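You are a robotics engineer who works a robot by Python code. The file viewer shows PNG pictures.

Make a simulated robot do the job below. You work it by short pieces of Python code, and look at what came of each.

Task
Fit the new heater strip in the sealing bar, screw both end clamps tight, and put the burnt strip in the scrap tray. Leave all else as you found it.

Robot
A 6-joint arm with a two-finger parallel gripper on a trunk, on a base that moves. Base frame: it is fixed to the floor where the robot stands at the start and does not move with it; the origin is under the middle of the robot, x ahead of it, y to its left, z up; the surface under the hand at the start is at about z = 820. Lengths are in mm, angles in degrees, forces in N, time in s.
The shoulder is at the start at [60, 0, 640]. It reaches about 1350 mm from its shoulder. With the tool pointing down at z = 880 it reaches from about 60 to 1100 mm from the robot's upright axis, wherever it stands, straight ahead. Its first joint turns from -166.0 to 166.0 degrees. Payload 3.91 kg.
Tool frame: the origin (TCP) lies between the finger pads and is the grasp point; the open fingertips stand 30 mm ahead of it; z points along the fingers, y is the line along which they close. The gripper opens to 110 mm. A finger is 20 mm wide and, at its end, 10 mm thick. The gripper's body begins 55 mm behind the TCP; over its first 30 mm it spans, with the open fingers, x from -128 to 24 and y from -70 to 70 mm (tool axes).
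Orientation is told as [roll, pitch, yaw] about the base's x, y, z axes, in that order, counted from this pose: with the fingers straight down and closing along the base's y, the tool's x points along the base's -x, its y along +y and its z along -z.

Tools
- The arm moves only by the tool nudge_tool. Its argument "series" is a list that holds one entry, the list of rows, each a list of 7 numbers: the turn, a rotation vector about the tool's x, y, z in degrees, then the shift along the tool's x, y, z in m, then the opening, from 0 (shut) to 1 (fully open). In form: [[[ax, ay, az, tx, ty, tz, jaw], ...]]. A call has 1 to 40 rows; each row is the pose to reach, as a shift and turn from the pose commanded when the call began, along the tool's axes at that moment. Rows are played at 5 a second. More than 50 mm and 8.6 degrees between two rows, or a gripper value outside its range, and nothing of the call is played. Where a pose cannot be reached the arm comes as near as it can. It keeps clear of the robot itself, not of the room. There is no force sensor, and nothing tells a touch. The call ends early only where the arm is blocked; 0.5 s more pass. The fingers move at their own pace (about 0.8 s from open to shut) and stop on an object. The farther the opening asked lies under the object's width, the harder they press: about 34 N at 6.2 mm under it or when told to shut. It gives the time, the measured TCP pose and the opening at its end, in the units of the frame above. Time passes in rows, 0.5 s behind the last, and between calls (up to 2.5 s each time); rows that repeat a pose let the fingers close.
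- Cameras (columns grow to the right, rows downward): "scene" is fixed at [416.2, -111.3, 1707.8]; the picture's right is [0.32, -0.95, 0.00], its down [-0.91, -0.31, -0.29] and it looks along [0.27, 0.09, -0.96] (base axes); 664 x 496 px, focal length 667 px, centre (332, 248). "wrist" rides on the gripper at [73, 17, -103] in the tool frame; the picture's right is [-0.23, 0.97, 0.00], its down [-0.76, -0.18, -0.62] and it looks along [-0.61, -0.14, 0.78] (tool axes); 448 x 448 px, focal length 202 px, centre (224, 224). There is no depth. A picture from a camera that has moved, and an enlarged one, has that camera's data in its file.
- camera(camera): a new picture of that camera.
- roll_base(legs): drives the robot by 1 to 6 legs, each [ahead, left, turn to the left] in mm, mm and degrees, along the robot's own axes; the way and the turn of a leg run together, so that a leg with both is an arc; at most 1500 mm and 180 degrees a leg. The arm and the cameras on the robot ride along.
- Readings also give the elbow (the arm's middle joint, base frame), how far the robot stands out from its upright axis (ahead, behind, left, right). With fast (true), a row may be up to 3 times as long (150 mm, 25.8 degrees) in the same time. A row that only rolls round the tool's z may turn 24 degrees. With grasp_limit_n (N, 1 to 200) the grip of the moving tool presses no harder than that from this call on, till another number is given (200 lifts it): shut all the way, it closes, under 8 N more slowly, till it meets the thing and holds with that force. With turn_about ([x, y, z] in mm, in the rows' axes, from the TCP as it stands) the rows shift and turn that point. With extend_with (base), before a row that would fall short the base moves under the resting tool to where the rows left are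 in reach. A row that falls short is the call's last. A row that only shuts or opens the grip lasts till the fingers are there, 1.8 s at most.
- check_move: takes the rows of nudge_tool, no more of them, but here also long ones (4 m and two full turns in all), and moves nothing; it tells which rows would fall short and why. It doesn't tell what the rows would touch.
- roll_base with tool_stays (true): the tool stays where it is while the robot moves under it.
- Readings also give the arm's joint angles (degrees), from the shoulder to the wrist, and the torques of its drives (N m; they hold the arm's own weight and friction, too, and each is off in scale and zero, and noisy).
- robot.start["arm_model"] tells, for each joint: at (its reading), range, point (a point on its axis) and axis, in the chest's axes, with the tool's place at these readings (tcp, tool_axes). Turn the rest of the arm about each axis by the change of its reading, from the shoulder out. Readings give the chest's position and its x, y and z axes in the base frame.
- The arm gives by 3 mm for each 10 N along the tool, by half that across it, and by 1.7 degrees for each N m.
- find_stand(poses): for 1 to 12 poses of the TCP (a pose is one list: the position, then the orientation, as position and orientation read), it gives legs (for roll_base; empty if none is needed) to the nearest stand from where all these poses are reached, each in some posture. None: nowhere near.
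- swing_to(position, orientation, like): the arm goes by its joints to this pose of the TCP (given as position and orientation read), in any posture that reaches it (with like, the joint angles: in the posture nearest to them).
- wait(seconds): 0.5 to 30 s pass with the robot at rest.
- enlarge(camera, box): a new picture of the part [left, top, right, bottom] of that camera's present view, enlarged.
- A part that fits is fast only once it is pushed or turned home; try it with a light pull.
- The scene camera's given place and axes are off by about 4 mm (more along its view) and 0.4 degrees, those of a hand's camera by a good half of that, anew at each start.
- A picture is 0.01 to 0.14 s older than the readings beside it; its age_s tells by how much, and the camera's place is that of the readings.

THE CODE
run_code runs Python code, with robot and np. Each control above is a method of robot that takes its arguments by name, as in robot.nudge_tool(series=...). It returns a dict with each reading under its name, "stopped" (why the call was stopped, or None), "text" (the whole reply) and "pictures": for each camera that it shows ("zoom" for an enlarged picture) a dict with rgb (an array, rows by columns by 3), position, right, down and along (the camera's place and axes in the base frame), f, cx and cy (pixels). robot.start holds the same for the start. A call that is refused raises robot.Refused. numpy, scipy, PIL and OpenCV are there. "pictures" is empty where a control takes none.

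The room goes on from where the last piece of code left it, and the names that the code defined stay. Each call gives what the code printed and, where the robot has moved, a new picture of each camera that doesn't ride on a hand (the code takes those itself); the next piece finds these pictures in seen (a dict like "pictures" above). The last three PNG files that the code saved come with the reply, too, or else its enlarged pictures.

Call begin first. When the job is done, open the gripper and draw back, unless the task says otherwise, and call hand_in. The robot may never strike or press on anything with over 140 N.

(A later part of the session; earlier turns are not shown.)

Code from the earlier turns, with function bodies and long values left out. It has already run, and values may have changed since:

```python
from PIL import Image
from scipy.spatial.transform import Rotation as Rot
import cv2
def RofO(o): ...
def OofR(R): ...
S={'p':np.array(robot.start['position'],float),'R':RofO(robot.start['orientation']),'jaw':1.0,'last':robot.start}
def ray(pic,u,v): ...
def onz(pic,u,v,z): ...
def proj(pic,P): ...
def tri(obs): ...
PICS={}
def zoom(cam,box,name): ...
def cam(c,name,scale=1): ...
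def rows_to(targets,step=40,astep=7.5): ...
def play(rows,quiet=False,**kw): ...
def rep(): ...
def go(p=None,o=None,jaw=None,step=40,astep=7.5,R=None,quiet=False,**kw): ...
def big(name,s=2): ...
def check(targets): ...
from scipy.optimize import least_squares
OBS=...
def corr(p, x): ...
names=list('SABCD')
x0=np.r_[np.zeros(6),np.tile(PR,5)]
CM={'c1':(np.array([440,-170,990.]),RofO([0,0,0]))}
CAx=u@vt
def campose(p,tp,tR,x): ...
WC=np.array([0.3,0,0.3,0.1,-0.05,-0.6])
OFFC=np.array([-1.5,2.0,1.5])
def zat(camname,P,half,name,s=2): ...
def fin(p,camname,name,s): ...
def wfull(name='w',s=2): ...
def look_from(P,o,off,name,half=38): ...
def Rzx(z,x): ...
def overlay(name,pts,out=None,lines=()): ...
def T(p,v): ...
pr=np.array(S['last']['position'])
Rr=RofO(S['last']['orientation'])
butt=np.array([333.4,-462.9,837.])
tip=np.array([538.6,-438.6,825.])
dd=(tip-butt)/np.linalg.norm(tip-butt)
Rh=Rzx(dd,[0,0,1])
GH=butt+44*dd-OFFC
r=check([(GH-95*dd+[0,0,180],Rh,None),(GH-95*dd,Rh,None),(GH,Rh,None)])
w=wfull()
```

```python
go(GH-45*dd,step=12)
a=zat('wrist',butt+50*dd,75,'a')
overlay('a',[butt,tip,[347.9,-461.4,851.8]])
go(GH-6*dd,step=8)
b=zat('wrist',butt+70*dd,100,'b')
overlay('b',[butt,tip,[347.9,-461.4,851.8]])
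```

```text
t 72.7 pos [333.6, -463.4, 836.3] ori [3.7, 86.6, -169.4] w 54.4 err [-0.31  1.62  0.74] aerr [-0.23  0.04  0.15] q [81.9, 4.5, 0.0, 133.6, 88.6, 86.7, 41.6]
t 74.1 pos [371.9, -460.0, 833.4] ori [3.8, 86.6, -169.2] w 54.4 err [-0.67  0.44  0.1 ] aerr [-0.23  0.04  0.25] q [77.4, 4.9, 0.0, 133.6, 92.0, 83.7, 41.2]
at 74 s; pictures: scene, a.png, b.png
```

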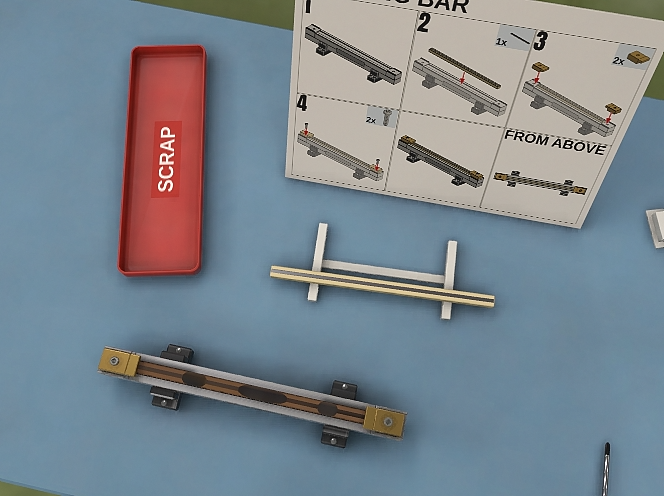

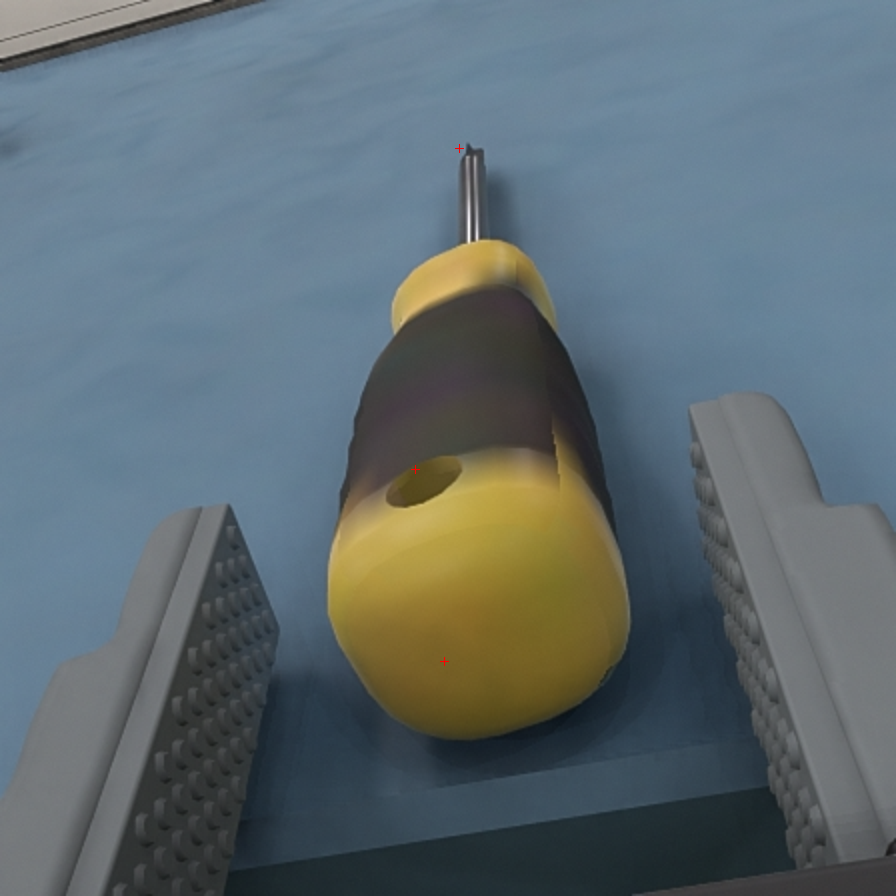

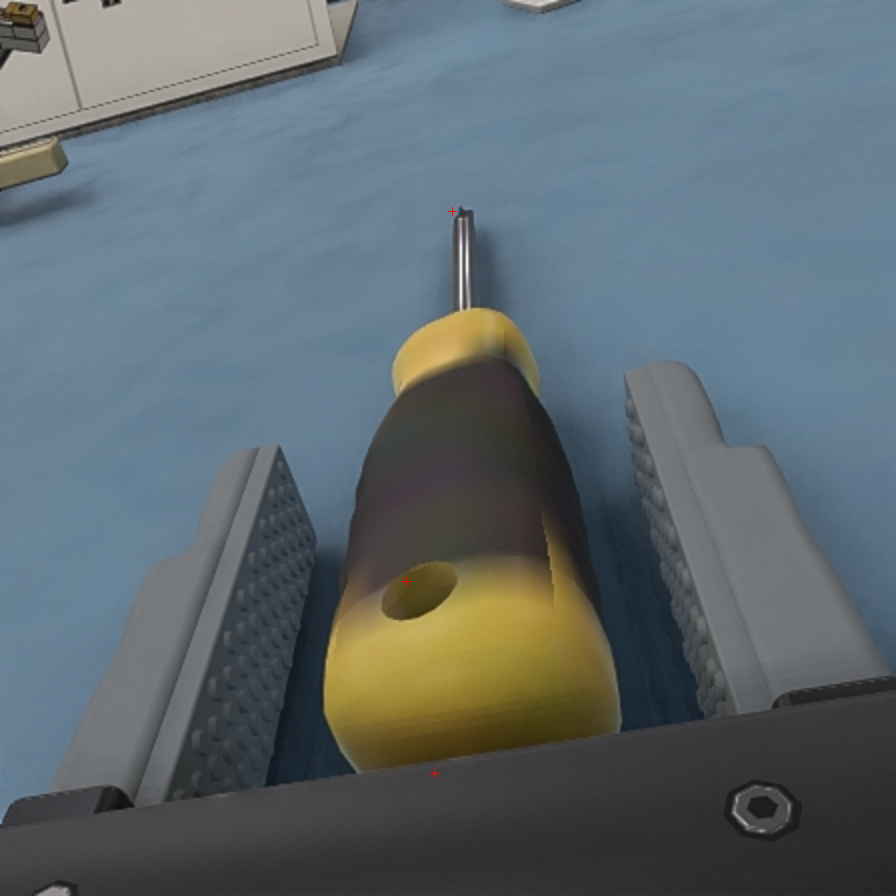

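```python
go(jaw=0,grasp_limit_n=12)
dh=np.array([dd[0],dd[1],0]);dh/=np.linalg.norm(dh)
p0=S['p'].copy()
go(p0+[0,0,3],step=3)
go(p0+[0,0,3]-20*dh,step=7)
go(p0+[0,0,0.5]-20*dh,step=3)
go(jaw=0.42)
go(p0-20*dh+15*dd+[0,0,0.7],step=5)
b=zat('wrist',butt+70*dd,100,'b')
```

```text
t 76.4 pos [372.4, -460.3, 833.8] ori [-3.4, 86.6, -176.5] w 33.2 err [-0.17  0.14  0.5 ] aerr [0.19 0.09 0.14] q [77.4, 4.9, 0.0, 133.5, 92.1, 83.8, 41.7]
t 76.9 pos [371.9, -458.6, 837.4] ori [-3.7, 86.5, -176.8] w 33.5 err [-0.67  1.84  1.1 ] aerr [0.2  0.19 0.14] q [77.5, 4.6, 0.0, 133.5, 91.9, 83.7, 42.1]
t 78.1 pos [352.2, -461.6, 837.1] ori [-3.9, 86.5, -176.9] w 33.5 err [-0.51  1.19  0.8 ] aerr [0.22 0.2  0.24] q [79.7, 4.4, 0.0, 133.6, 90.2, 85.2, 42.2]
t 78.6 pos [350.1, -461.8, 836.1] ori [-4.1, 86.5, -177.2] w 33.5 err [-2.61  0.99  2.3 ] aerr [0.23 0.2  0.14] q [79.8, 4.6, 0.0, 133.7, 90.1, 85.3, 42.0]
t 79.2 pos [351.8, -461.4, 834.4] ori [2.9, 86.5, -170.1] w 46.0 err [-0.91  1.39  0.6 ] aerr [-0.2   0.15  0.25] q [79.8, 4.6, 0.0, 133.7, 90.2, 85.3, 41.4]
t 80.3 pos [366.7, -459.3, 833.7] ori [2.9, 86.5, -170.1] w 46.0 err [-0.88  1.73  0.57] aerr [-0.2   0.15  0.25] q [78.0, 4.8, 0.0, 133.6, 91.5, 84.1, 41.3]
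at 80 s; pictures: scene, b.png
```

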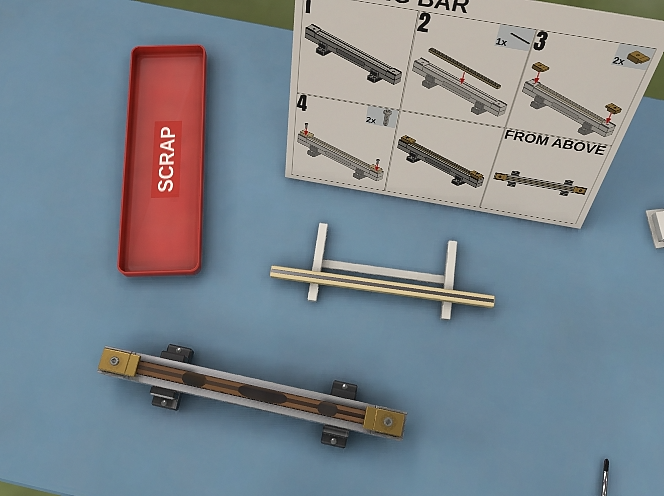

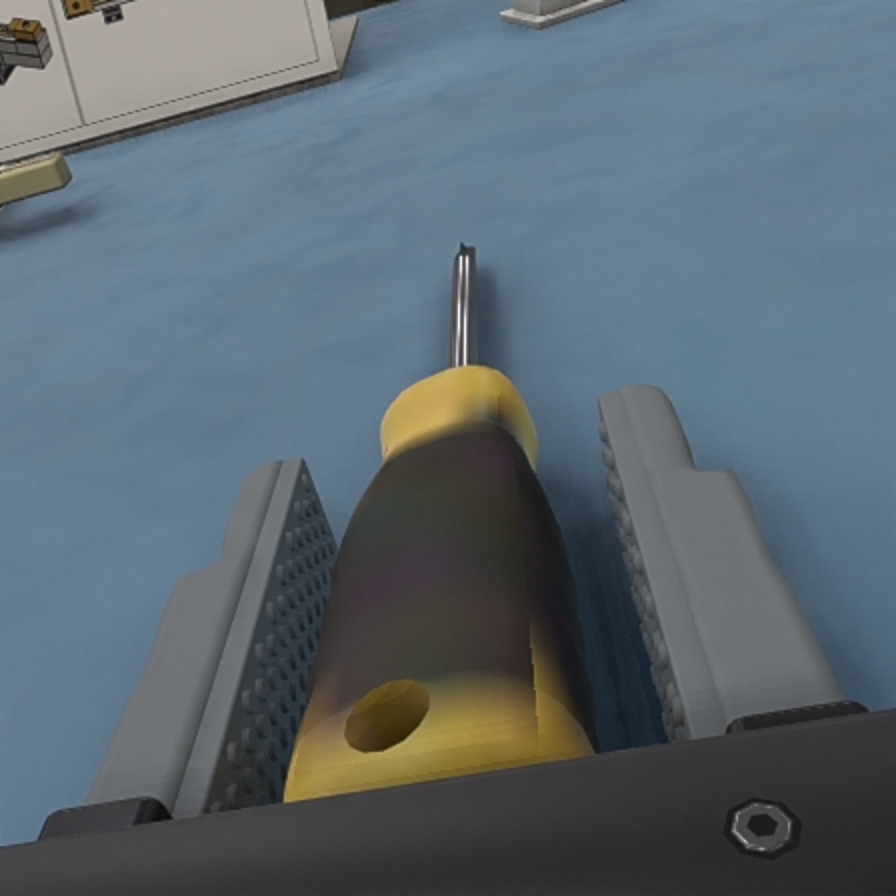

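```python
go(jaw=0,grasp_limit_n=200)
PARK=(S['p'].copy(),S['R'].copy())
go(S['p']+[0,0,20],step=7)
go(S['p']+[0,0,200],step=30)
go([520,-330,1050],R=Rzx([dd[0],dd[1],0],[0,0,1]),step=30)
g=zat('scene',S['p']+S['R']@[0,0,50],115,'g',1)
b=zat('wrist',S['p']+S['R']@[0,0,110],38,'b')
```

```text
t 80.8 pos [366.7, -459.2, 834.1] ori [1.4, 86.4, -171.7] w 33.0 err [-0.88  1.83  0.97] aerr [-0.12  0.26  0.15] q [78.1, 4.8, 0.0, 133.6, 91.4, 84.1, 41.5]
t 81.9 pos [365.6, -459.4, 855.3] ori [1.7, 86.5, -171.3] w 33.0 err [-1.98  1.63  2.17] aerr [-0.12  0.16  0.25] q [78.1, 3.2, 0.0, 132.6, 91.1, 84.0, 44.2]
t 84.0 pos [365.8, -460.8, 1057.2] ori [1.0, 86.5, -172.0] w 33.0 err [-1.78  0.23  4.07] aerr [-0.08  0.17  0.25] q [78.1, -7.4, 0.0, 119.6, 88.7, 84.1, 67.9]
t 86.0 pos [519.7, -330.0, 1052.7] ori [-41.6, 89.7, 145.5] w 33.0 err [-0.3  0.   2.7] aerr [0.17 0.25 0.35] q [54.3, -12.7, 0.0, 126.1, 102.2, 63.8, 63.8]
at 86 s; pictures: scene, g.png, b.png
```

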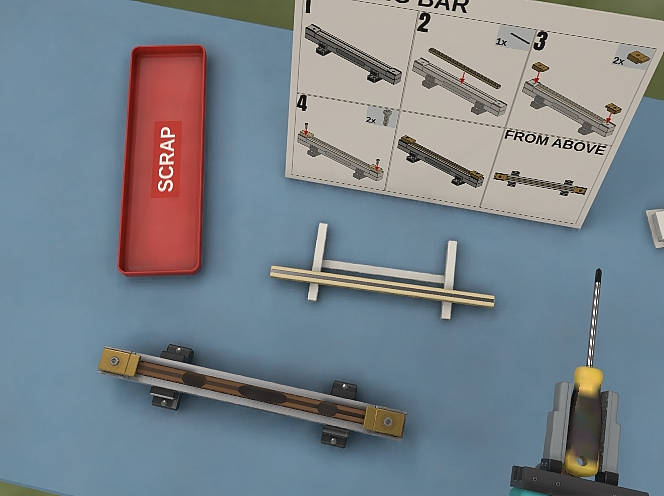

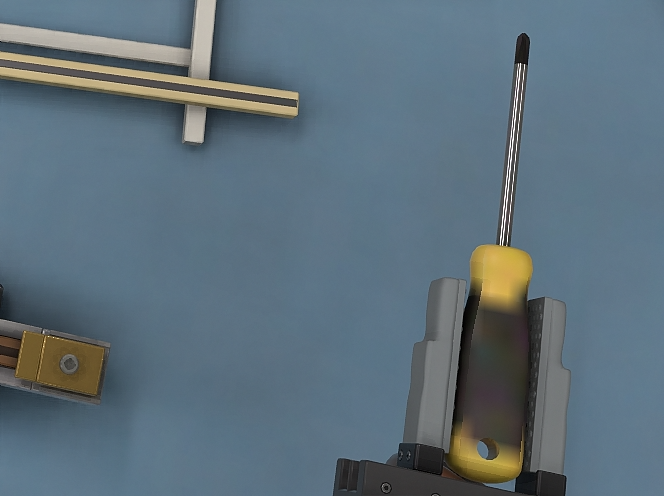

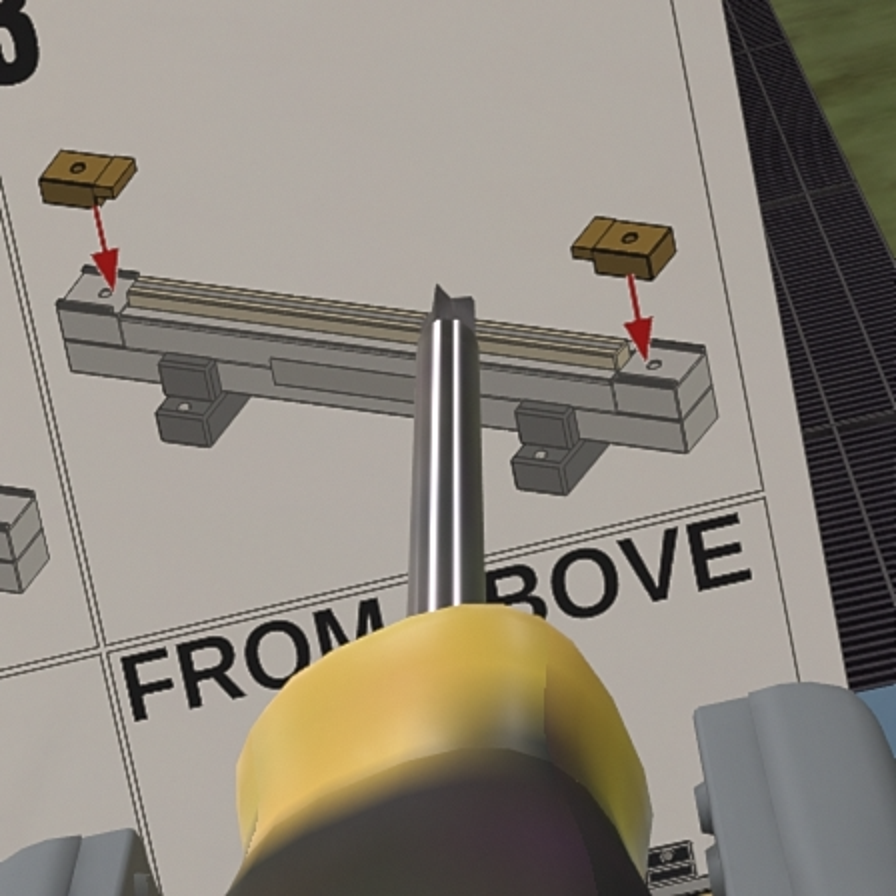

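```python
def Rz(a): return Rot.from_euler('z',a,degrees=True).as_matrix()
def measure_roll(tag,angs=(90,0,-90,-180)):
    p0,Rb=S['p'].copy(),S['R'].copy();ims=[];out=[]
    for a in angs:
        go(p0,R=Rb@Rz(a),quiet=True);S['last']=robot.wait(seconds=0.5)
        pr,Rr=np.array(S['last']['position']),RofO(S['last']['orientation'])
        g=zat('scene',p0+Rb@[0,0,108],62,f'{tag}{a}',1);g['pr'],g['Rr'],g['cp'],g['cR']=pr,Rr,p0,S['R'].copy()
        t=zat('scene',p0+Rb@[0,0,148],14,f'{tag}t{a}',1)
        ims.append((g['rgb'],t['rgb']));out.append(g)
    return ims,out,p0,Rb
go([500,-250,1050],step=30)
ims,gs,p0m,Rbm=measure_roll('m')
def crop(p,P,w):
    u=int(proj(p,P)[0]);u=int(np.clip(u,w,p['rgb'].shape[1]-w));return p['rgb'][:,u-w:u+w]
Image.fromarray(np.hstack([crop(PICS[f'm{a}'],p0m+Rbm@[0,0,108],120) for a in(90,0,-90,-180)])).save('m.png')
Image.fromarray(np.hstack([crop(PICS[f'mt{a}'],p0m+Rbm@[0,0,148],150) for a in(90,0,-90,-180)])).save('mt.png')
rep()
```

```text
t 87.1 pos [499.7, -247.9, 1053.5] ori [-35.1, 89.7, 151.8] w 33.0 err [-0.3  2.1  3.5] aerr [0.14 0.26 0.15] q [49.1, -20.7, 0.0, 132.0, 103.6, 58.5, 65.0]
t 101.5 pos [498.1, -248.8, 1052.0] ori [68.5, -89.8, -61.7] w 33.0 err [-1.9  1.2  2. ] aerr [0.18 0.09 0.05] q [49.4, -20.8, 0.0, 132.4, 103.9, 58.8, -115.4]
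at 102 s; pictures: scene, mt-180.png, m.png, mt.png
```

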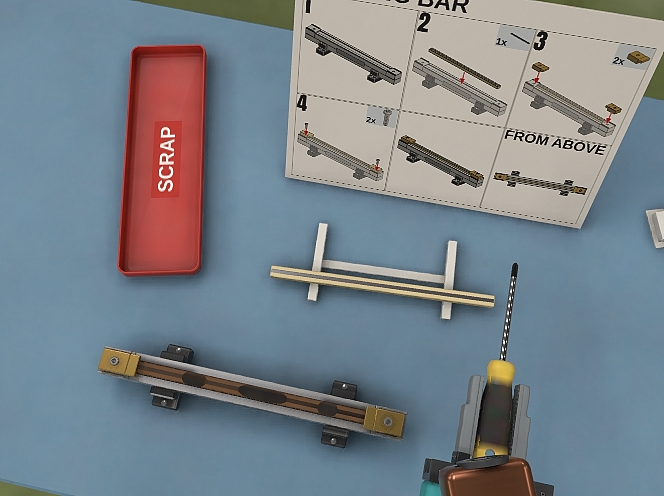

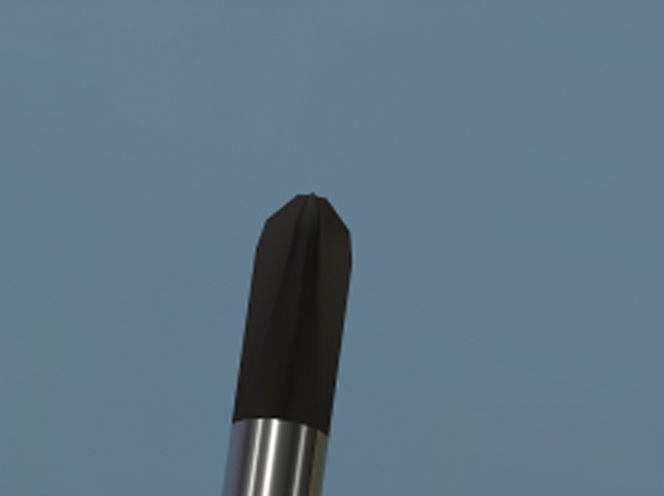

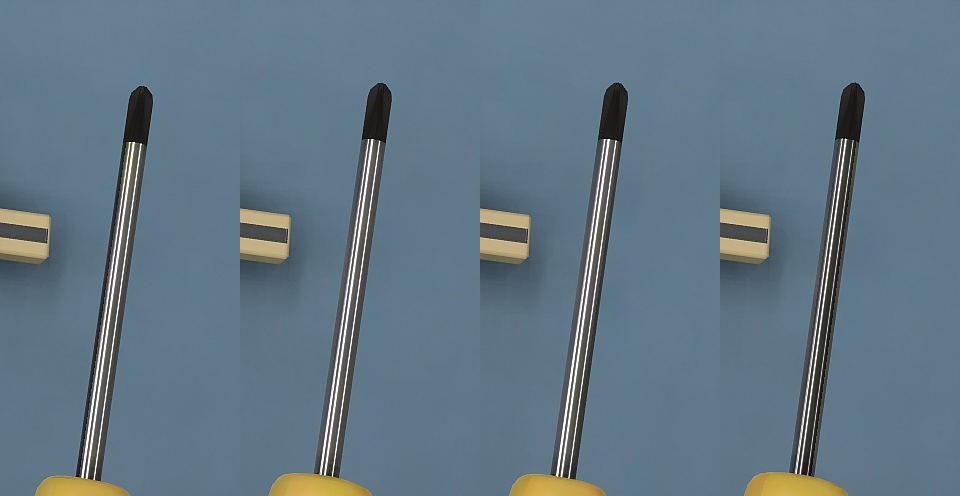

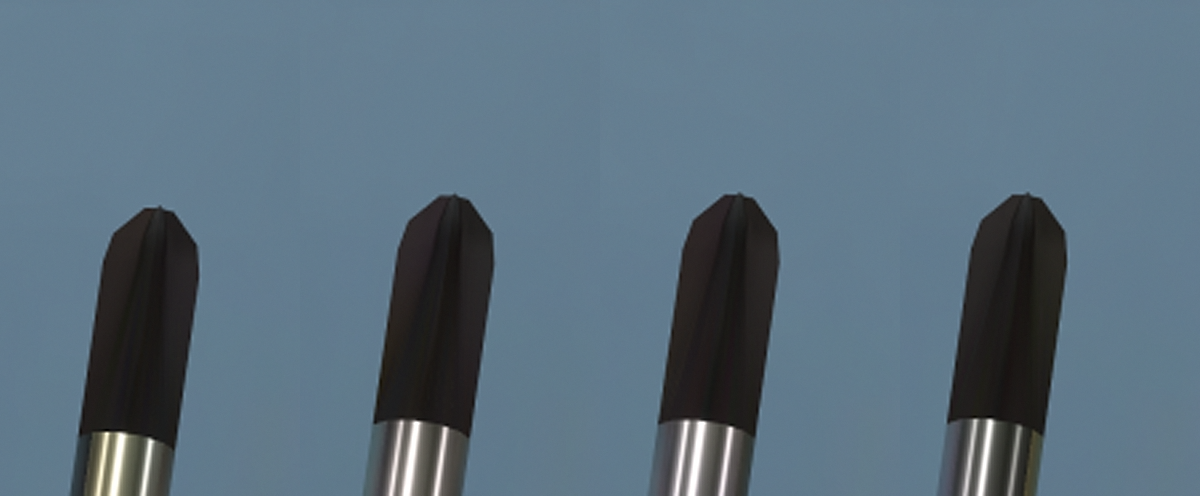

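```python
t=PICS['mt-180'];g=PICS['m-180']
Pt=onz(t,311,194,1052);print('tip in tool',g['Rr'].T@(Pt-g['pr']))
c3=campose(PICS['c3'],PICS['c3']['tp'],PICS['c3']['tR'],WC)
e=[onz(c3,u/2,v/2,900.3) for u,v in[(427,410),(482,438),(453,493),(399,467)]]
print(np.degrees(np.arctan2(*(e[2]-e[0])[1::-1])),np.degrees(np.arctan2(*(e[1]-e[3])[1::-1])),np.linalg.norm(e[2]-e[0]))
TIP=np.array([0,0,155.])
SR=np.array([466.3,-163.9,900.2])
go([480,-220,1130],step=30)
go(SR-OFFC+[0,0,155+60],[0,0,7],step=30,astep=6)
go(SR-OFFC+[0,0,155+12],step=15)
a=zat('wrist',SR,30,'a')
overlay('a',[SR,T(a,TIP)])
```

```text
tip in tool [ -0.19   0.98 152.88]
5.0275977745969715 96.63675491529295 6.48298170419707
t 102.7 pos [478.5, -219.9, 1132.0] ori [-64.4, -89.8, 71.1] w 33.0 err [-1.5  0.1  2. ] aerr [-0.19  0.06 -0.05] q [48.5, -26.4, 0.0, 127.3, 97.4, 55.9, -103.4]
t 106.8 pos [465.7, -166.5, 1115.0] ori [-0.1, 0.1, 6.9] w 33.0 err [-2.1 -0.6  1.3] aerr [-0.11  0.09 -0.1 ] q [22.1, -14.6, 0.0, 99.5, -0.2, 95.0, -29.1]
t 108.1 pos [466.3, -164.9, 1067.1] ori [-0.1, 0.0, 6.9] w 33.0 err [-1.5  1.   1.4] aerr [-0.1  -0.01 -0.1 ] q [22.1, -15.2, 0.0, 104.9, -0.2, 90.1, -29.0]
at 108 s; pictures: scene, a.png
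```

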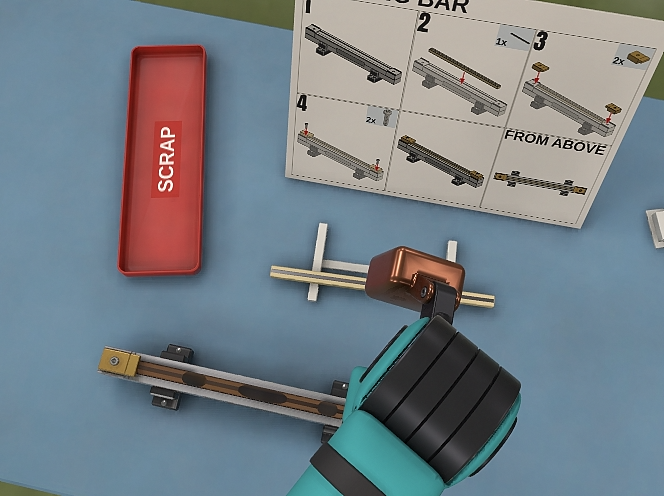

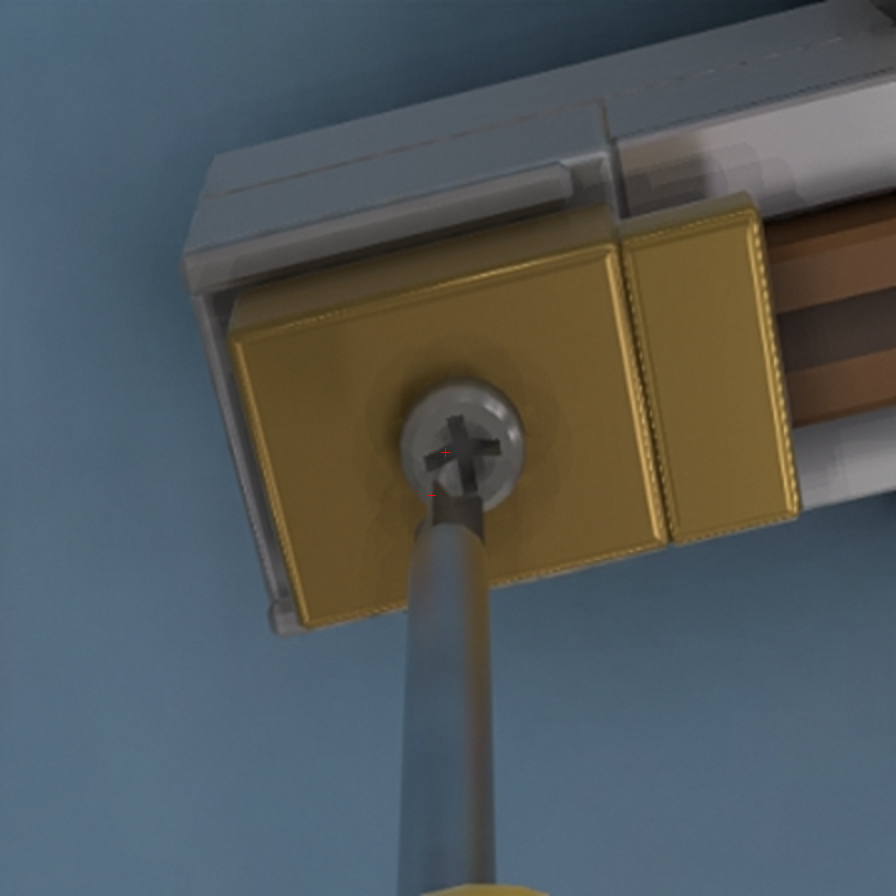

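```python
PICS['c7']=PICS['a'];PICS['f0']=PICS['f']
def estpose(p,cmd=None):
    raw=p.get('raw',p)
    tR=Rot.from_matrix([p['tR'],np.array([raw['right'],raw['down'],raw['along']]).T@CAx.T]).mean().as_matrix()
    tp=(p['tp']+raw['position']-tR@np.array([73,17,-103.]))/2
    if cmd is not None: tp=(2*tp+cmd[0]+OFFC)/3
    return tp,tR
OBS['c7']=dict(S=(463,453),A=(231,338),B=(305,629),C=(757,210),D=(799,516));CM['c7']=(a['cp'],a['cR'])
def res(x):
    out=[]
    for n,o in OBS.items():
        p=PICS[n];q=campose(p,*estpose(p,CM[n]),x[:6]);sc_=1 if n=='c7' else 2
        for i,k in enumerate(names):
            P=x[6+3*i:9+3*i];d=(P-q['position'])@q['along']
            out+=list((proj(q,P)-np.array(o[k])/sc_)*d/q['f']/0.9)
    hw,hx,L=x[21:24]
    q=campose(PICS['f0'],np.zeros(3),np.eye(3),x[:6])
    for P,uv in[([hx,hw,L],(716,281)),([hx,-hw,L],(169,398)),([-hx,-hw,L],(225,535))]:
        out+=list((proj(q,P)-uv)*150/q['f']/0.2)
    q=campose(PICS['c7'],np.zeros(3),np.eye(3),x[:6])
    out+=list((proj(q,[0,0,139])-(451,560))*260/q['f']/0.7)
    out+=[(hw-31.3)/0.7,(hx-10)/0.5,(L-30)/0.7]+list(x[:3]/2)+list(x[3:6]/0.3)
    return np.array(out)
s=least_squares(res,np.r_[x0,31,10,30]);print(s.x[:6],s.x[21:]);print(s.x[6:21].reshape(-1,3));print((res(s.x)[:70]*.9).reshape(7,-1));print(res(s.x)[70:])
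```

```text
[ 0.57 -0.05  1.04  0.18 -0.03 -0.04] [31.32  9.86 29.31]
[[ 466.25 -164.01  899.3 ]
 [ 455.9  -182.69  895.43]
 [ 480.56 -179.76  895.42]
 [ 450.76 -137.95  894.97]
 [ 475.5  -135.2   895.22]]
[[ 1.17  0.05  0.89 -0.02  1.26  0.26  1.17 -0.16  1.14  0.07]
 [ 0.06  0.11 -0.17  0.08  0.01  0.11 -0.12  0.45  0.    0.42]
 [-0.25  0.1  -0.15 -0.05 -0.07  0.1  -0.43 -0.06 -0.25  0.  ]
 [ 0.35  0.51  0.27  0.31  0.01  0.22  0.43  0.42  0.15  0.48]
 [ 0.03 -0.13 -0.   -0.01 -0.34  0.02 -0.02  0.03 -0.16 -0.21]
 [ 0.5  -0.29  0.42 -0.18  0.11 -0.2   0.33 -0.28 -0.01 -0.09]
 [-0.67  0.05 -0.62 -0.01 -0.69 -0.28 -0.69 -0.08 -0.6  -0.24]]
[-0.14  0.29 -0.46 -0.53  0.07 -0.36 -0.66  0.44  0.03 -0.27 -0.98  0.28 -0.03  0.52  0.58 -0.1  -0.13]
at 108 s; pictures: none, as the robot has not moved
```

```python
WC=s.x[:6].copy()
def toolcam(p): return campose(p,np.zeros(3),np.eye(3),WC)
q=toolcam(PICS['c7']);print(onz(q,451,560,139),onz(q,447,885,60))
TIP=np.array([0,0,153.])
SR=np.array([466.25,-164.0,899.3])
def tipgo(P,yaw,**kw):
    R=RofO([0,0,yaw]);return go(np.array(P,float)-OFFC-R@TIP,R=R,**kw)
def tipview(P,name,half=22,mark=True):
    a=zat('wrist',P,half,name,1)
    tp=T(a,TIP);hit=tp+a['eR'][:,2]*(P[2]-tp[2])/a['eR'][2,2]
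    im=cv2.resize(a['rgb'],None,fx=1.5,fy=1.5,interpolation=cv2.INTER_CUBIC)
    a=dict(a);a['rgb']=im;a['f']*=1.5;a['cx']*=1.5;a['cy']*=1.5;a['hit']=hit;a['tip']=tp;PICS[name]=a
    overlay(name,[hit] if mark else [])
    print(name,'tip',tp,'hit px',proj(a,hit),'tq',S['last']['joint torques'])
    return a
tipgo(SR+[0,0,12],-83,quiet=True);tipgo(SR+[0,0,12],-173,quiet=True)
tipgo(SR+[0,0,4],-173,step=4)
a=tipview(SR,'a')
```

```text
[  0.17   0.47 139.  ] [ 6.9   1.68 60.  ]
t 114.9 pos [464.3, -165.3, 1056.5] ori [0.1, -0.1, -172.8] w 33.0 err [-3.45  0.7   1.7 ] aerr [-0.11  0.09  0.2 ] q [22.2, -15.3, 0.0, 106.1, -0.1, 89.2, 150.6]
a tip [ 464.05 -165.53  903.5 ] hit px [364.27 367.09] tq [0.49, -9.65, -0.34, -21.13, -0.15, 0.02, 0.33]
at 115 s; pictures: scene, a.png
```

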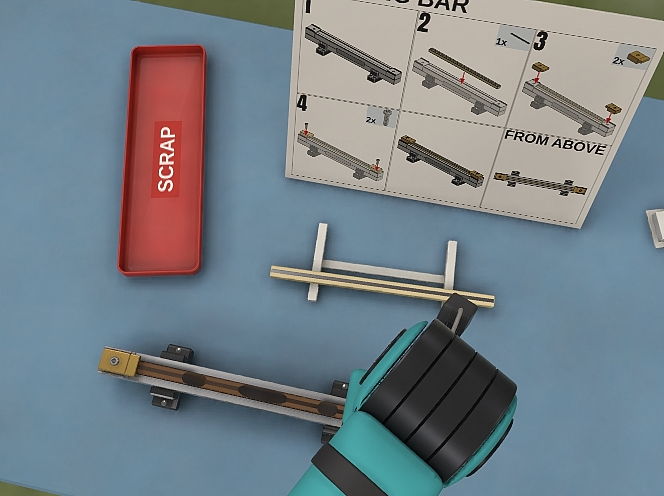

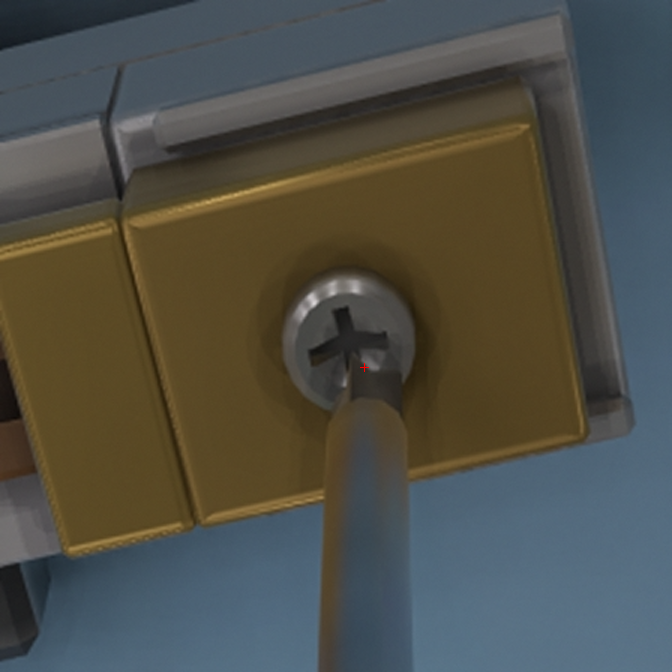

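```python
TIP=np.array([0.15,0.4,153.])
def fix(a,uv,z):
    tp=T(a,TIP);hit=tp+a['eR'][:,2]*(z-tp[2])/a['eR'][2,2]
    d=onz(a,*uv,z)-hit;print('shift',d);return d
d=fix(PICS['a'],(349,347),SR[2])
go(S['p']+d,step=2)
a=tipview(SR,'a')
```

```text
shift [1.48 1.45 0.  ]
t 115.6 pos [468.0, -164.1, 1057.1] ori [0.1, -0.1, -172.8] w 33.0 err [-1.23  0.45  2.3 ] aerr [-0.11  0.09  0.2 ] q [21.9, -15.2, 0.0, 106.1, -0.1, 89.1, 150.9]
a tip [ 466.93 -164.55  903.39] hit px [353.36 349.14] tq [0.99, -9.35, 0.05, -21.06, -0.05, 0.1, 0.27]
at 116 s; pictures: scene, a.png
```

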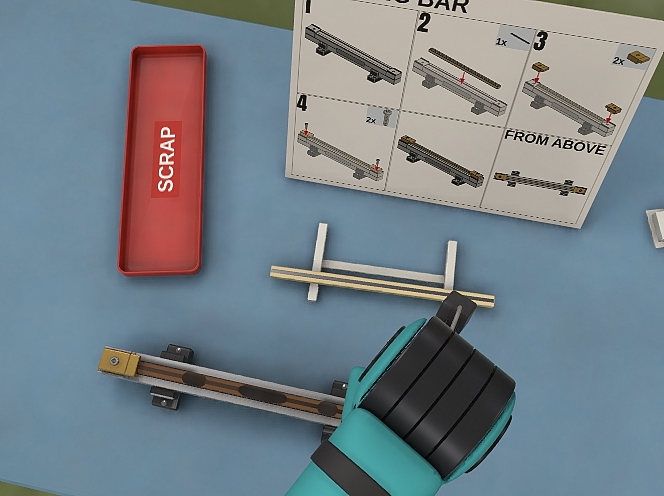

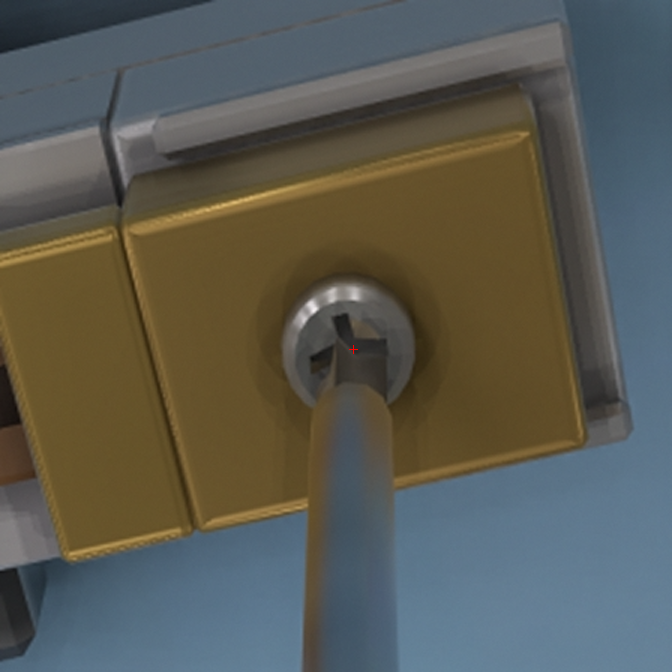

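```python
d=fix(PICS['a'],(349,353),SR[2]);p0=S['p']+d*0.7
for i,dzz in enumerate((5,7,9,11)):
    go(p0-[0,0,dzz],step=1.5)
    a=tipview(SR,f'e{i}',mark=False)
def montage(names,out,size=400,cols=None):
    ims=[cv2.resize(PICS[n]['rgb'],(size*PICS[n]['rgb'].shape[1]//PICS[n]['rgb'].shape[0],size),interpolation=cv2.INTER_AREA) for n in names]
    import os
    for n in names:
        if os.path.exists(n+'.png'): os.remove(n+'.png')
    cols=cols or len(ims)
    while len(ims)%cols: ims.append(np.zeros_like(ims[0]))
    Image.fromarray(np.vstack([np.hstack(ims[i:i+cols]) for i in range(0,len(ims),cols)])).save(out+'.png')
montage(['e0','e1','e2','e3'],'m',448,2)
```

```text
shift [-0.26  0.38  0.  ]
t 116.8 pos [467.7, -162.7, 1051.4] ori [0.1, -0.1, -172.8] w 33.0 err [-1.35  1.58  1.6 ] aerr [-0.11  0.09  0.2 ] q [21.8, -15.2, 0.0, 106.5, -0.1, 88.6, 151.0]
e0 tip [ 467.61 -163.54  898.58] hit px [338.12 321.46] tq [0.8, -9.84, 0.05, -20.61, -0.08, 0.03, 0.16]
t 117.6 pos [466.5, -162.5, 1049.6] ori [0.1, -0.1, -172.8] w 33.0 err [-2.55  1.78  1.8 ] aerr [-0.11  0.09  0.2 ] q [21.8, -15.2, 0.0, 106.8, -0.2, 88.5, 151.0]
e1 tip [ 466.84 -163.99  897.  ] hit px [353.44 327.56] tq [1.32, -8.13, 0.61, -20.06, -0.07, 0.1, 0.2]
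t 118.1 pos [465.5, -163.7, 1049.6] ori [0.1, -0.3, -172.8] w 33.0 err [-3.55  0.58  3.8 ] aerr [-0.14  0.29  0.2 ] q [21.8, -15.3, 0.0, 106.8, -0.3, 88.5, 151.1]
e2 tip [ 465.4  -164.33  895.79] hit px [353.45 347.58] tq [-0.07, -7.15, 0.28, -18.82, 0.17, -0.05, 0.34]
t 118.9 pos [467.4, -163.5, 1049.3] ori [0.1, -0.4, -172.9] w 33.0 err [-1.65  0.78  5.5 ] aerr [-0.15  0.38  0.1 ] q [21.8, -15.2, 0.0, 106.9, -0.3, 88.5, 151.0]
e3 tip [ 466.26 -164.13  895.35] hit px [353.46 334.  ] tq [0.08, -5.72, 0.03, -16.47, 0.12, -0.46, 0.25]
at 119 s; pictures: scene, m.png
```

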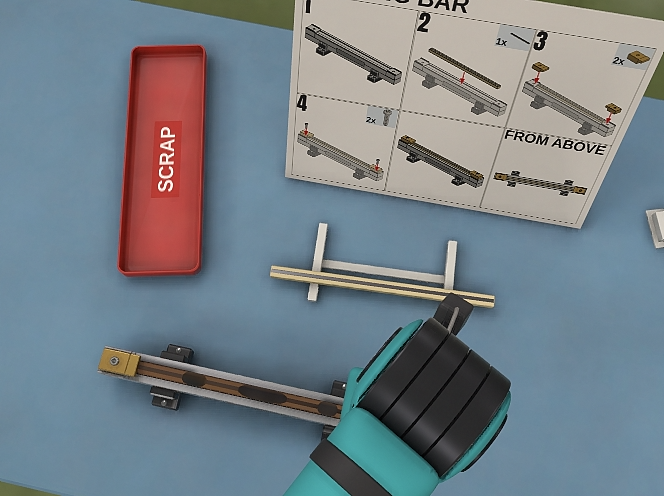

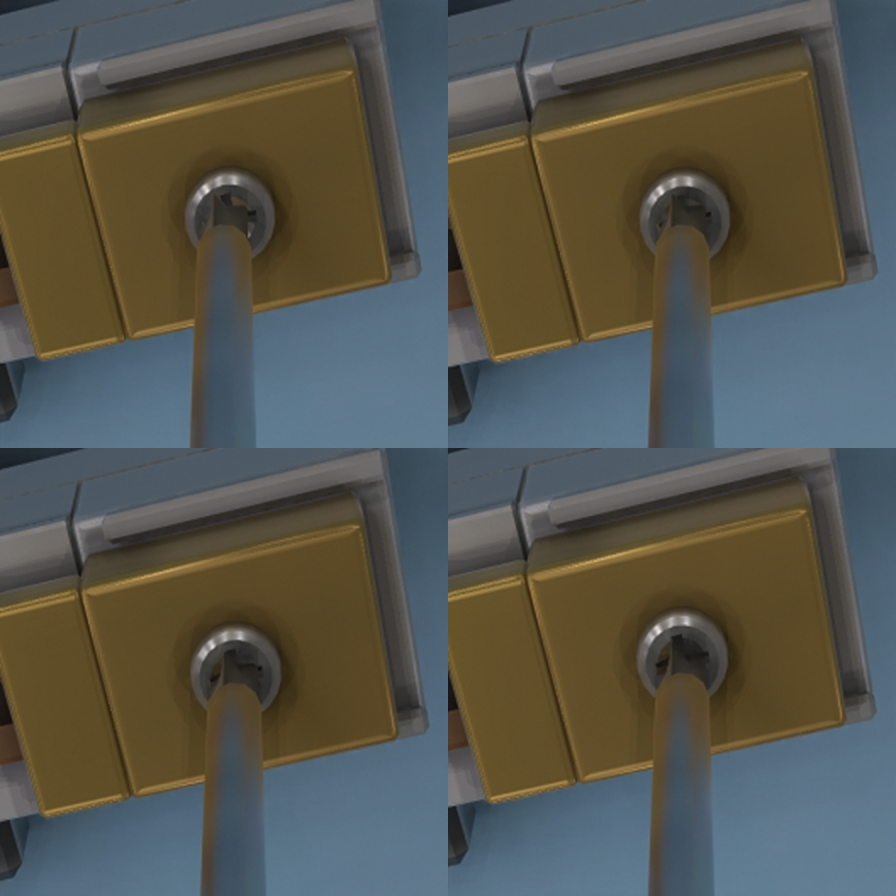

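```python
def tipcmd(): return S['p']+OFFC+S['R']@TIP
def yawnow(): return OofR(S['R'])[2]
def st(tag=''):
    r=S['last'];e=np.array(r['position'])-S['p']-OFFC
    print(tag,'z',r['position'][2],'e',e,'ae',Rot.from_matrix(RofO(r['orientation'])@S['R'].T).as_rotvec(degrees=True),'q6',r['joint angles'][6],'tq',r['joint torques'][1],r['joint torques'][3],r['joint torques'][6],'w',r['grip_width'])
Pc=tipcmd()-[0,0,3];print(Pc)
tipgo(Pc,-173,step=1.5,quiet=True);st()
for y in(-169,-165,-161,-155,-147,-138):
    tipgo(Pc,y,astep=2,quiet=True);st(y)
a=tipview(SR,'e0',mark=False)
tipgo([Pc[0],Pc[1],SR[2]+14],-138,step=3,quiet=True);st()
a=tipview(SR,'e1',mark=False)
montage(['e0','e1'],'m',448)
```

```text
[ 467.75 -162.66  889.3 ]
 z 1049.3 e [-0.05 -0.72  7.  ] ae [-0.55  0.34  0.1 ] q6 151.2 tq -3.37 -13.89 0.23 w 33.0
-169 z 1049.4 e [ 0.08 -0.7   7.1 ] ae [-0.59  0.4  -0.3 ] q6 147.6 tq -1.75 -11.72 0.27 w 33.0
-165 z 1049.3 e [-0.2  -1.08  7.  ] ae [-0.37  0.21 -0.2 ] q6 143.5 tq -2.22 -12.58 0.2 w 33.0
-161 z 1048.6 e [-0.67  0.03  6.3 ] ae [-0.48  0.15 -0.1 ] q6 139.5 tq -1.43 -12.31 0.28 w 33.0
-155 z 1048.6 e [-0.64  0.06  6.3 ] ae [-0.49  0.1  -0.3 ] q6 133.7 tq -2.02 -12.36 0.21 w 33.0
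-147 z 1048.5 e [-0.9  -0.19  6.2 ] ae [-0.41  0.09 -0.2 ] q6 125.4 tq -2.62 -12.04 0.22 w 33.0
-138 z 1048.0 e [-2.07 -0.83  5.7 ] ae [-0.06  0.22 -0.1 ] q6 116.2 tq -1.11 -11.43 0.19 w 33.0
e0 tip [ 465.1  -163.39  895.3 ] hit px [338.16 349.49] tq [0.94, -1.11, -0.01, -11.43, -0.17, -0.34, 0.19]
 z 1066.2 e [ 1.03 -1.13 -0.1 ] ae [ 0.01  0.14 -0.1 ] q6 116.3 tq -9.61 -21.1 0.15 w 33.1
e1 tip [ 468.26 -163.63  912.62] hit px [353.26 315.73] tq [1.02, -9.61, -0.11, -21.1, -0.1, 0.0, 0.15]
at 128 s; pictures: scene, m.png
```

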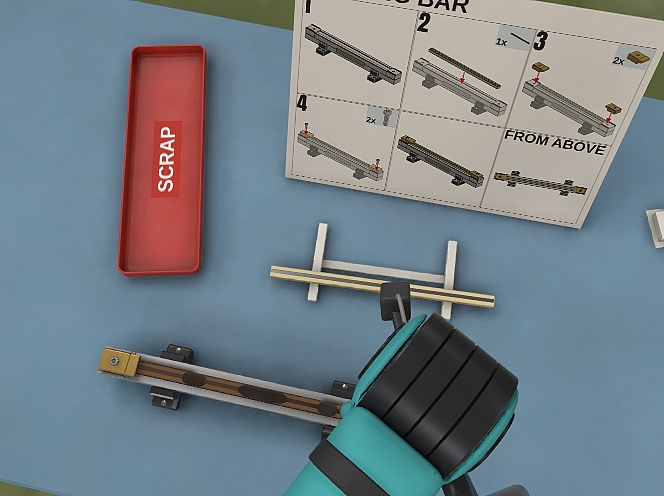

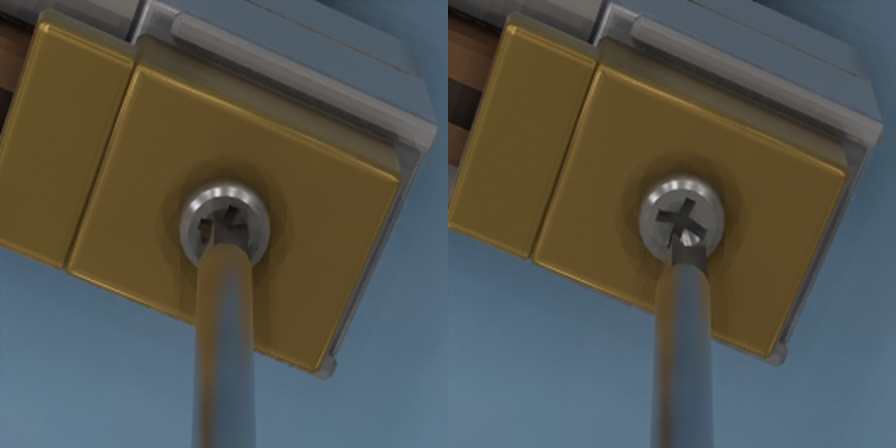

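```python
def rect(p,P,half=8,px=20,out=None):
    n=int(2*half*px);g=(np.arange(n)+.5)/px-half
    X=P[0]-g[:,None]*np.ones(n)[None];Y=P[1]-g[None,:]*np.ones(n)[:,None]
    Q=np.stack([X,Y,np.full_like(X,P[2])],-1)-p['position'];a=Q@p['along']
    u=p['cx']+p['f']*(Q@p['right'])/a-.5;v=p['cy']+p['f']*(Q@p['down'])/a-.5
    return cv2.remap(p['rgb'],u.astype(np.float32),v.astype(np.float32),cv2.INTER_CUBIC)
def crossfit(p,P,search=3.0):
    # dark cross arms on the flat top ring; returns centre and angle (mod 90, about +z)
    px=20;half=9;im=rect(p,P,half,px).astype(np.float32)
    sat=(im[...,0]-im[...,2])/(im.sum(-1)/3+5)
    grey=(np.abs(sat)<0.3).astype(np.float32)
    n=im.shape[0];yy,xx=np.mgrid[-120:121,-120:121];rr=np.hypot(xx,yy)/px
    k=(rr<4.6).astype(np.float32);k/=k.sum();k2=((rr>5.4)&(rr<6)).astype(np.float32);k-=k2/k2.sum()
    sc=cv2.filter2D(grey,-1,k);c=n//2;w=int(search*px)
    j,i=np.unravel_index(np.argmax(sc[c-w:c+w,c-w:c+w]),(2*w,2*w));j+=c-w;i+=c-w
    C=np.array([P[0]-((j+.5)/px-half),P[1]-((i+.5)/px-half),P[2]])
    return C
def showcross(items,out='m',half=7,px=28):
    ims=[]
    for p,P in items:
        im=rect(p,P,half,px);im=np.clip(im.astype(float)*1.5,0,255).astype(np.uint8).copy();c=im.shape[0]//2
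        for ang in range(0,360,10):
            d=np.array([-np.sin(np.radians(ang)),-np.cos(np.radians(ang))]);L=6.9 if ang%90==0 else (6.3 if ang%30==0 else 5.9)
            cv2.line(im,tuple((c+d*5.5*px).astype(int).tolist()),tuple((c+d*L*px).astype(int).tolist()),(0,255,255),1,cv2.LINE_AA)
        cv2.drawMarker(im,(c,c),(255,0,0),cv2.MARKER_CROSS,9,1);ims.append(im)
    Image.fromarray(np.hstack(ims)).save(out+'.png')
tipgo([Pc[0],Pc[1],SR[2]+30],-138,step=8,quiet=True)
b=zat('wrist',SR,16,'b',1)
showcross([(PICS['c7'],SR),(b,SR)])
```

```text
at 129 s; pictures: scene, b.png, m.png
```

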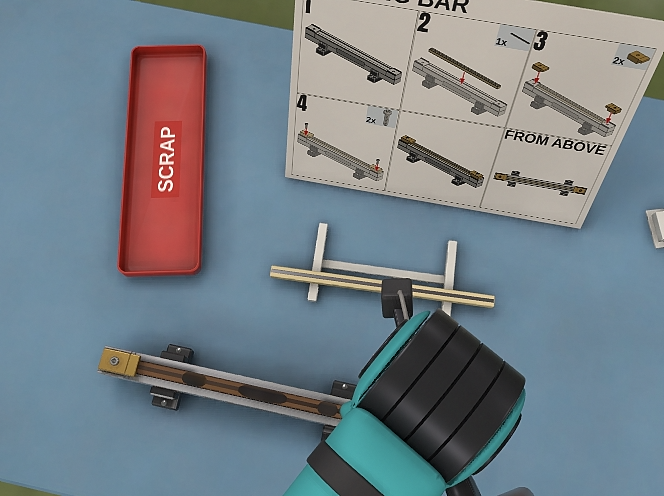

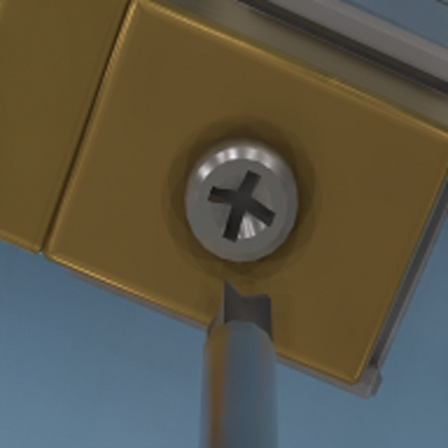

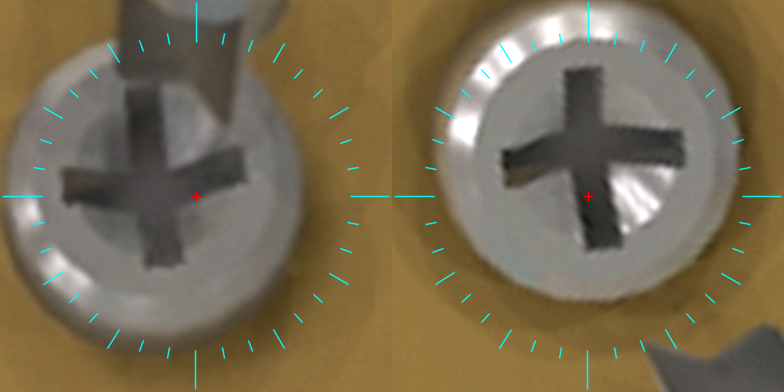

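```python
def toolrect(p,z=139,half=9,px=22):
    q=toolcam(p);return rect(q,[0,0,z],half,px)[::1,::-1]
ims=[]
for n in['c7','a','e2','e3','e0','b']:
    im=np.clip(toolrect(PICS[n])*1.4,0,255).astype(np.uint8).copy();c=im.shape[0]//2
    cv2.circle(im,(c,c),66,(0,255,0),1,cv2.LINE_AA);cv2.putText(im,n,(5,20),0,0.7,(255,255,255),2);ims.append(im)
Image.fromarray(np.vstack([np.hstack(ims[:3]),np.hstack(ims[3:])])).save('m.png')
```

```text
at 129 s; pictures: m.png
```

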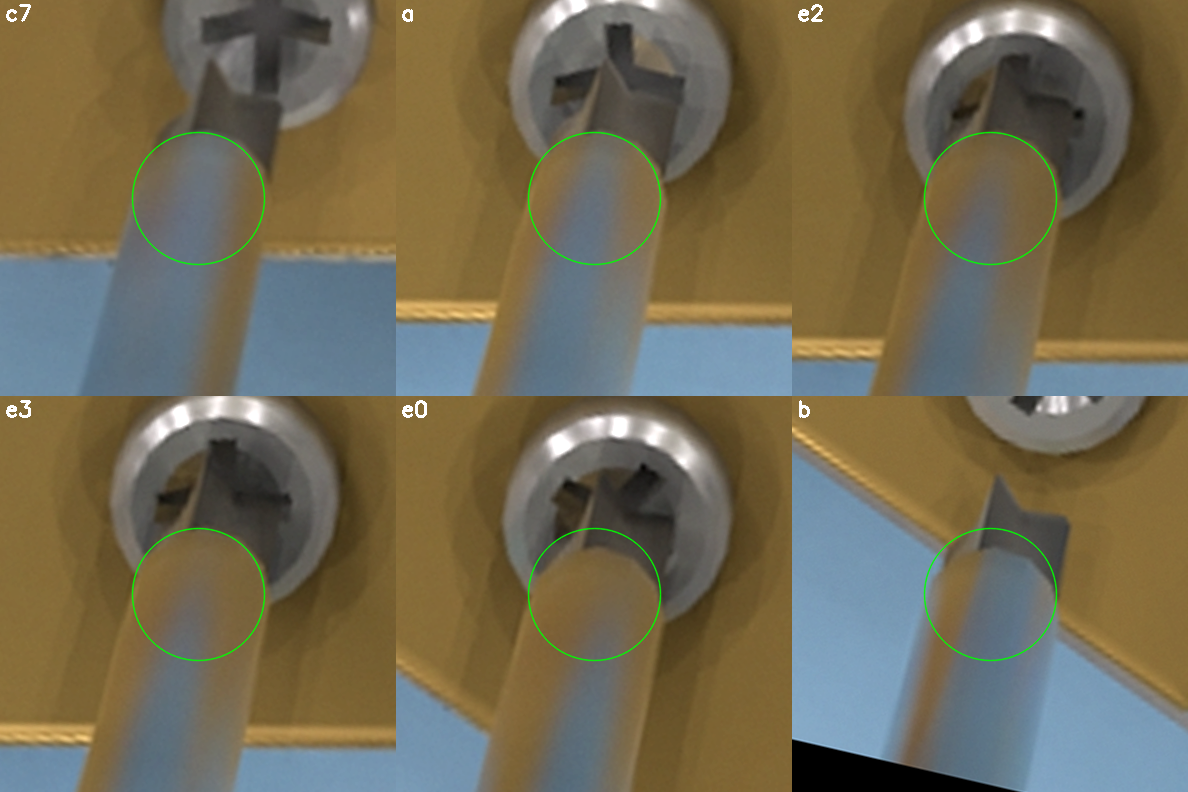

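```python
def probe(P,yaw,zs):
    out=[]
    for z in zs:
        tipgo([P[0],P[1],z],yaw,step=3,quiet=True);r=S['last']
        out.append((z,r['position'][2]-TIP[2],r['joint torques'][1],r['joint torques'][3]))
    out=np.array(out);print(out.T);return out
ub=np.array([-np.sin(np.radians(7)),np.cos(np.radians(7)),0]);nb=np.array([ub[1],-ub[0],0])
Pt=SR+11*ub
tipgo([Pt[0],Pt[1],906],-173,quiet=True)
probe(Pt,-173,[902,900,898,897,896,895,894,893,892,891,890,889])
a=tipview([Pt[0],Pt[1],895.3],'a')
tipgo([Pt[0],Pt[1],910],-173,step=4,quiet=True)
```

```text
[[902.   900.   898.   897.   896.   895.   894.   893.   892.   891.   890.   889.  ]
 [902.1  900.8  899.2  897.8  896.2  894.8  894.7  892.9  892.8  892.8  892.8  894.  ]
 [ -9.62  -8.88  -9.92  -9.19  -8.81  -9.05  -8.37  -8.35  -6.13  -5.01  -3.63  -3.59]
 [-20.59 -20.93 -20.97 -20.13 -20.66 -20.92 -20.67 -19.33 -17.51 -15.9  -15.59 -12.88]]
a tip [ 464.29 -154.97  893.66] hit px [368.73 340.29] tq [0.63, -3.59, 0.36, -12.88, 0.25, 0.13, 0.2]
at 138 s; pictures: scene, a.png
```

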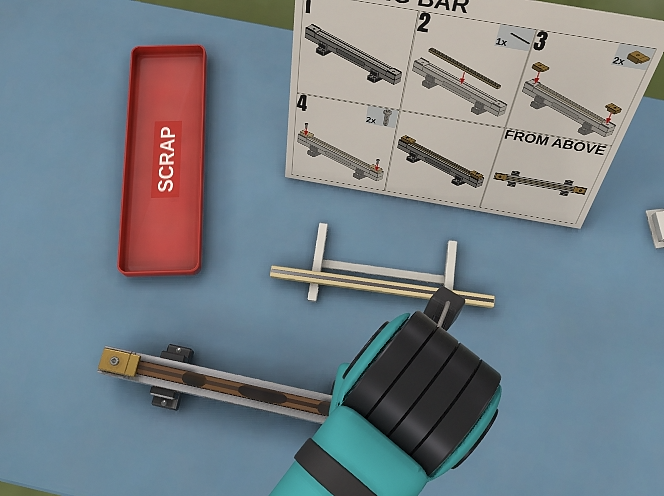

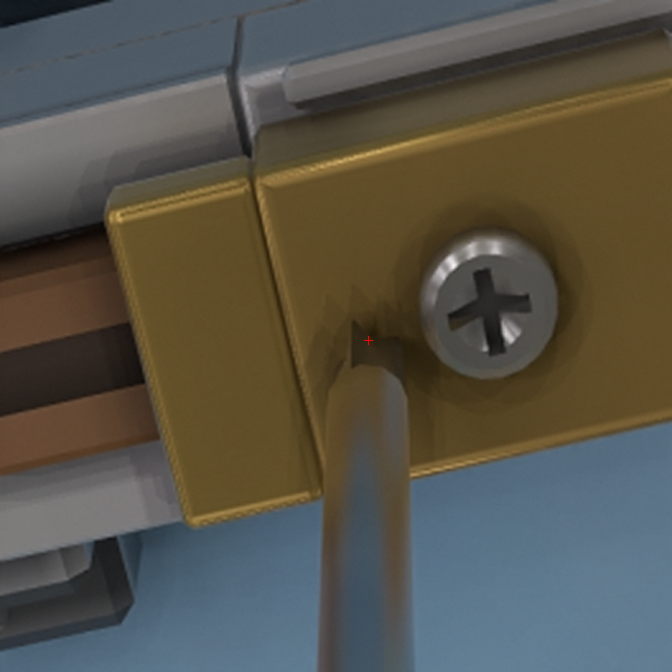

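```python
TIP=np.array([-0.35,0.3,150.9])
SRc=SR+np.array([1.2,1.2,0])   # commanded-frame guess
tipgo(SRc+[0,0,10],-173,step=5,quiet=True)
tipgo(SRc+[0,0,3],-173,step=4,quiet=True)
a=tipview(SR,'a',half=14)
print(crossfit(a,SR),a['hit'])
```

```text
a tip [ 466.62 -163.14  903.46] hit px [339.6  330.84] tq [1.22, -10.19, 0.14, -20.63, -0.1, 0.09, 0.17]
[ 467.07 -163.82  899.3 ] [ 466.6  -163.14  899.3 ]
at 140 s; pictures: scene, a.png
```

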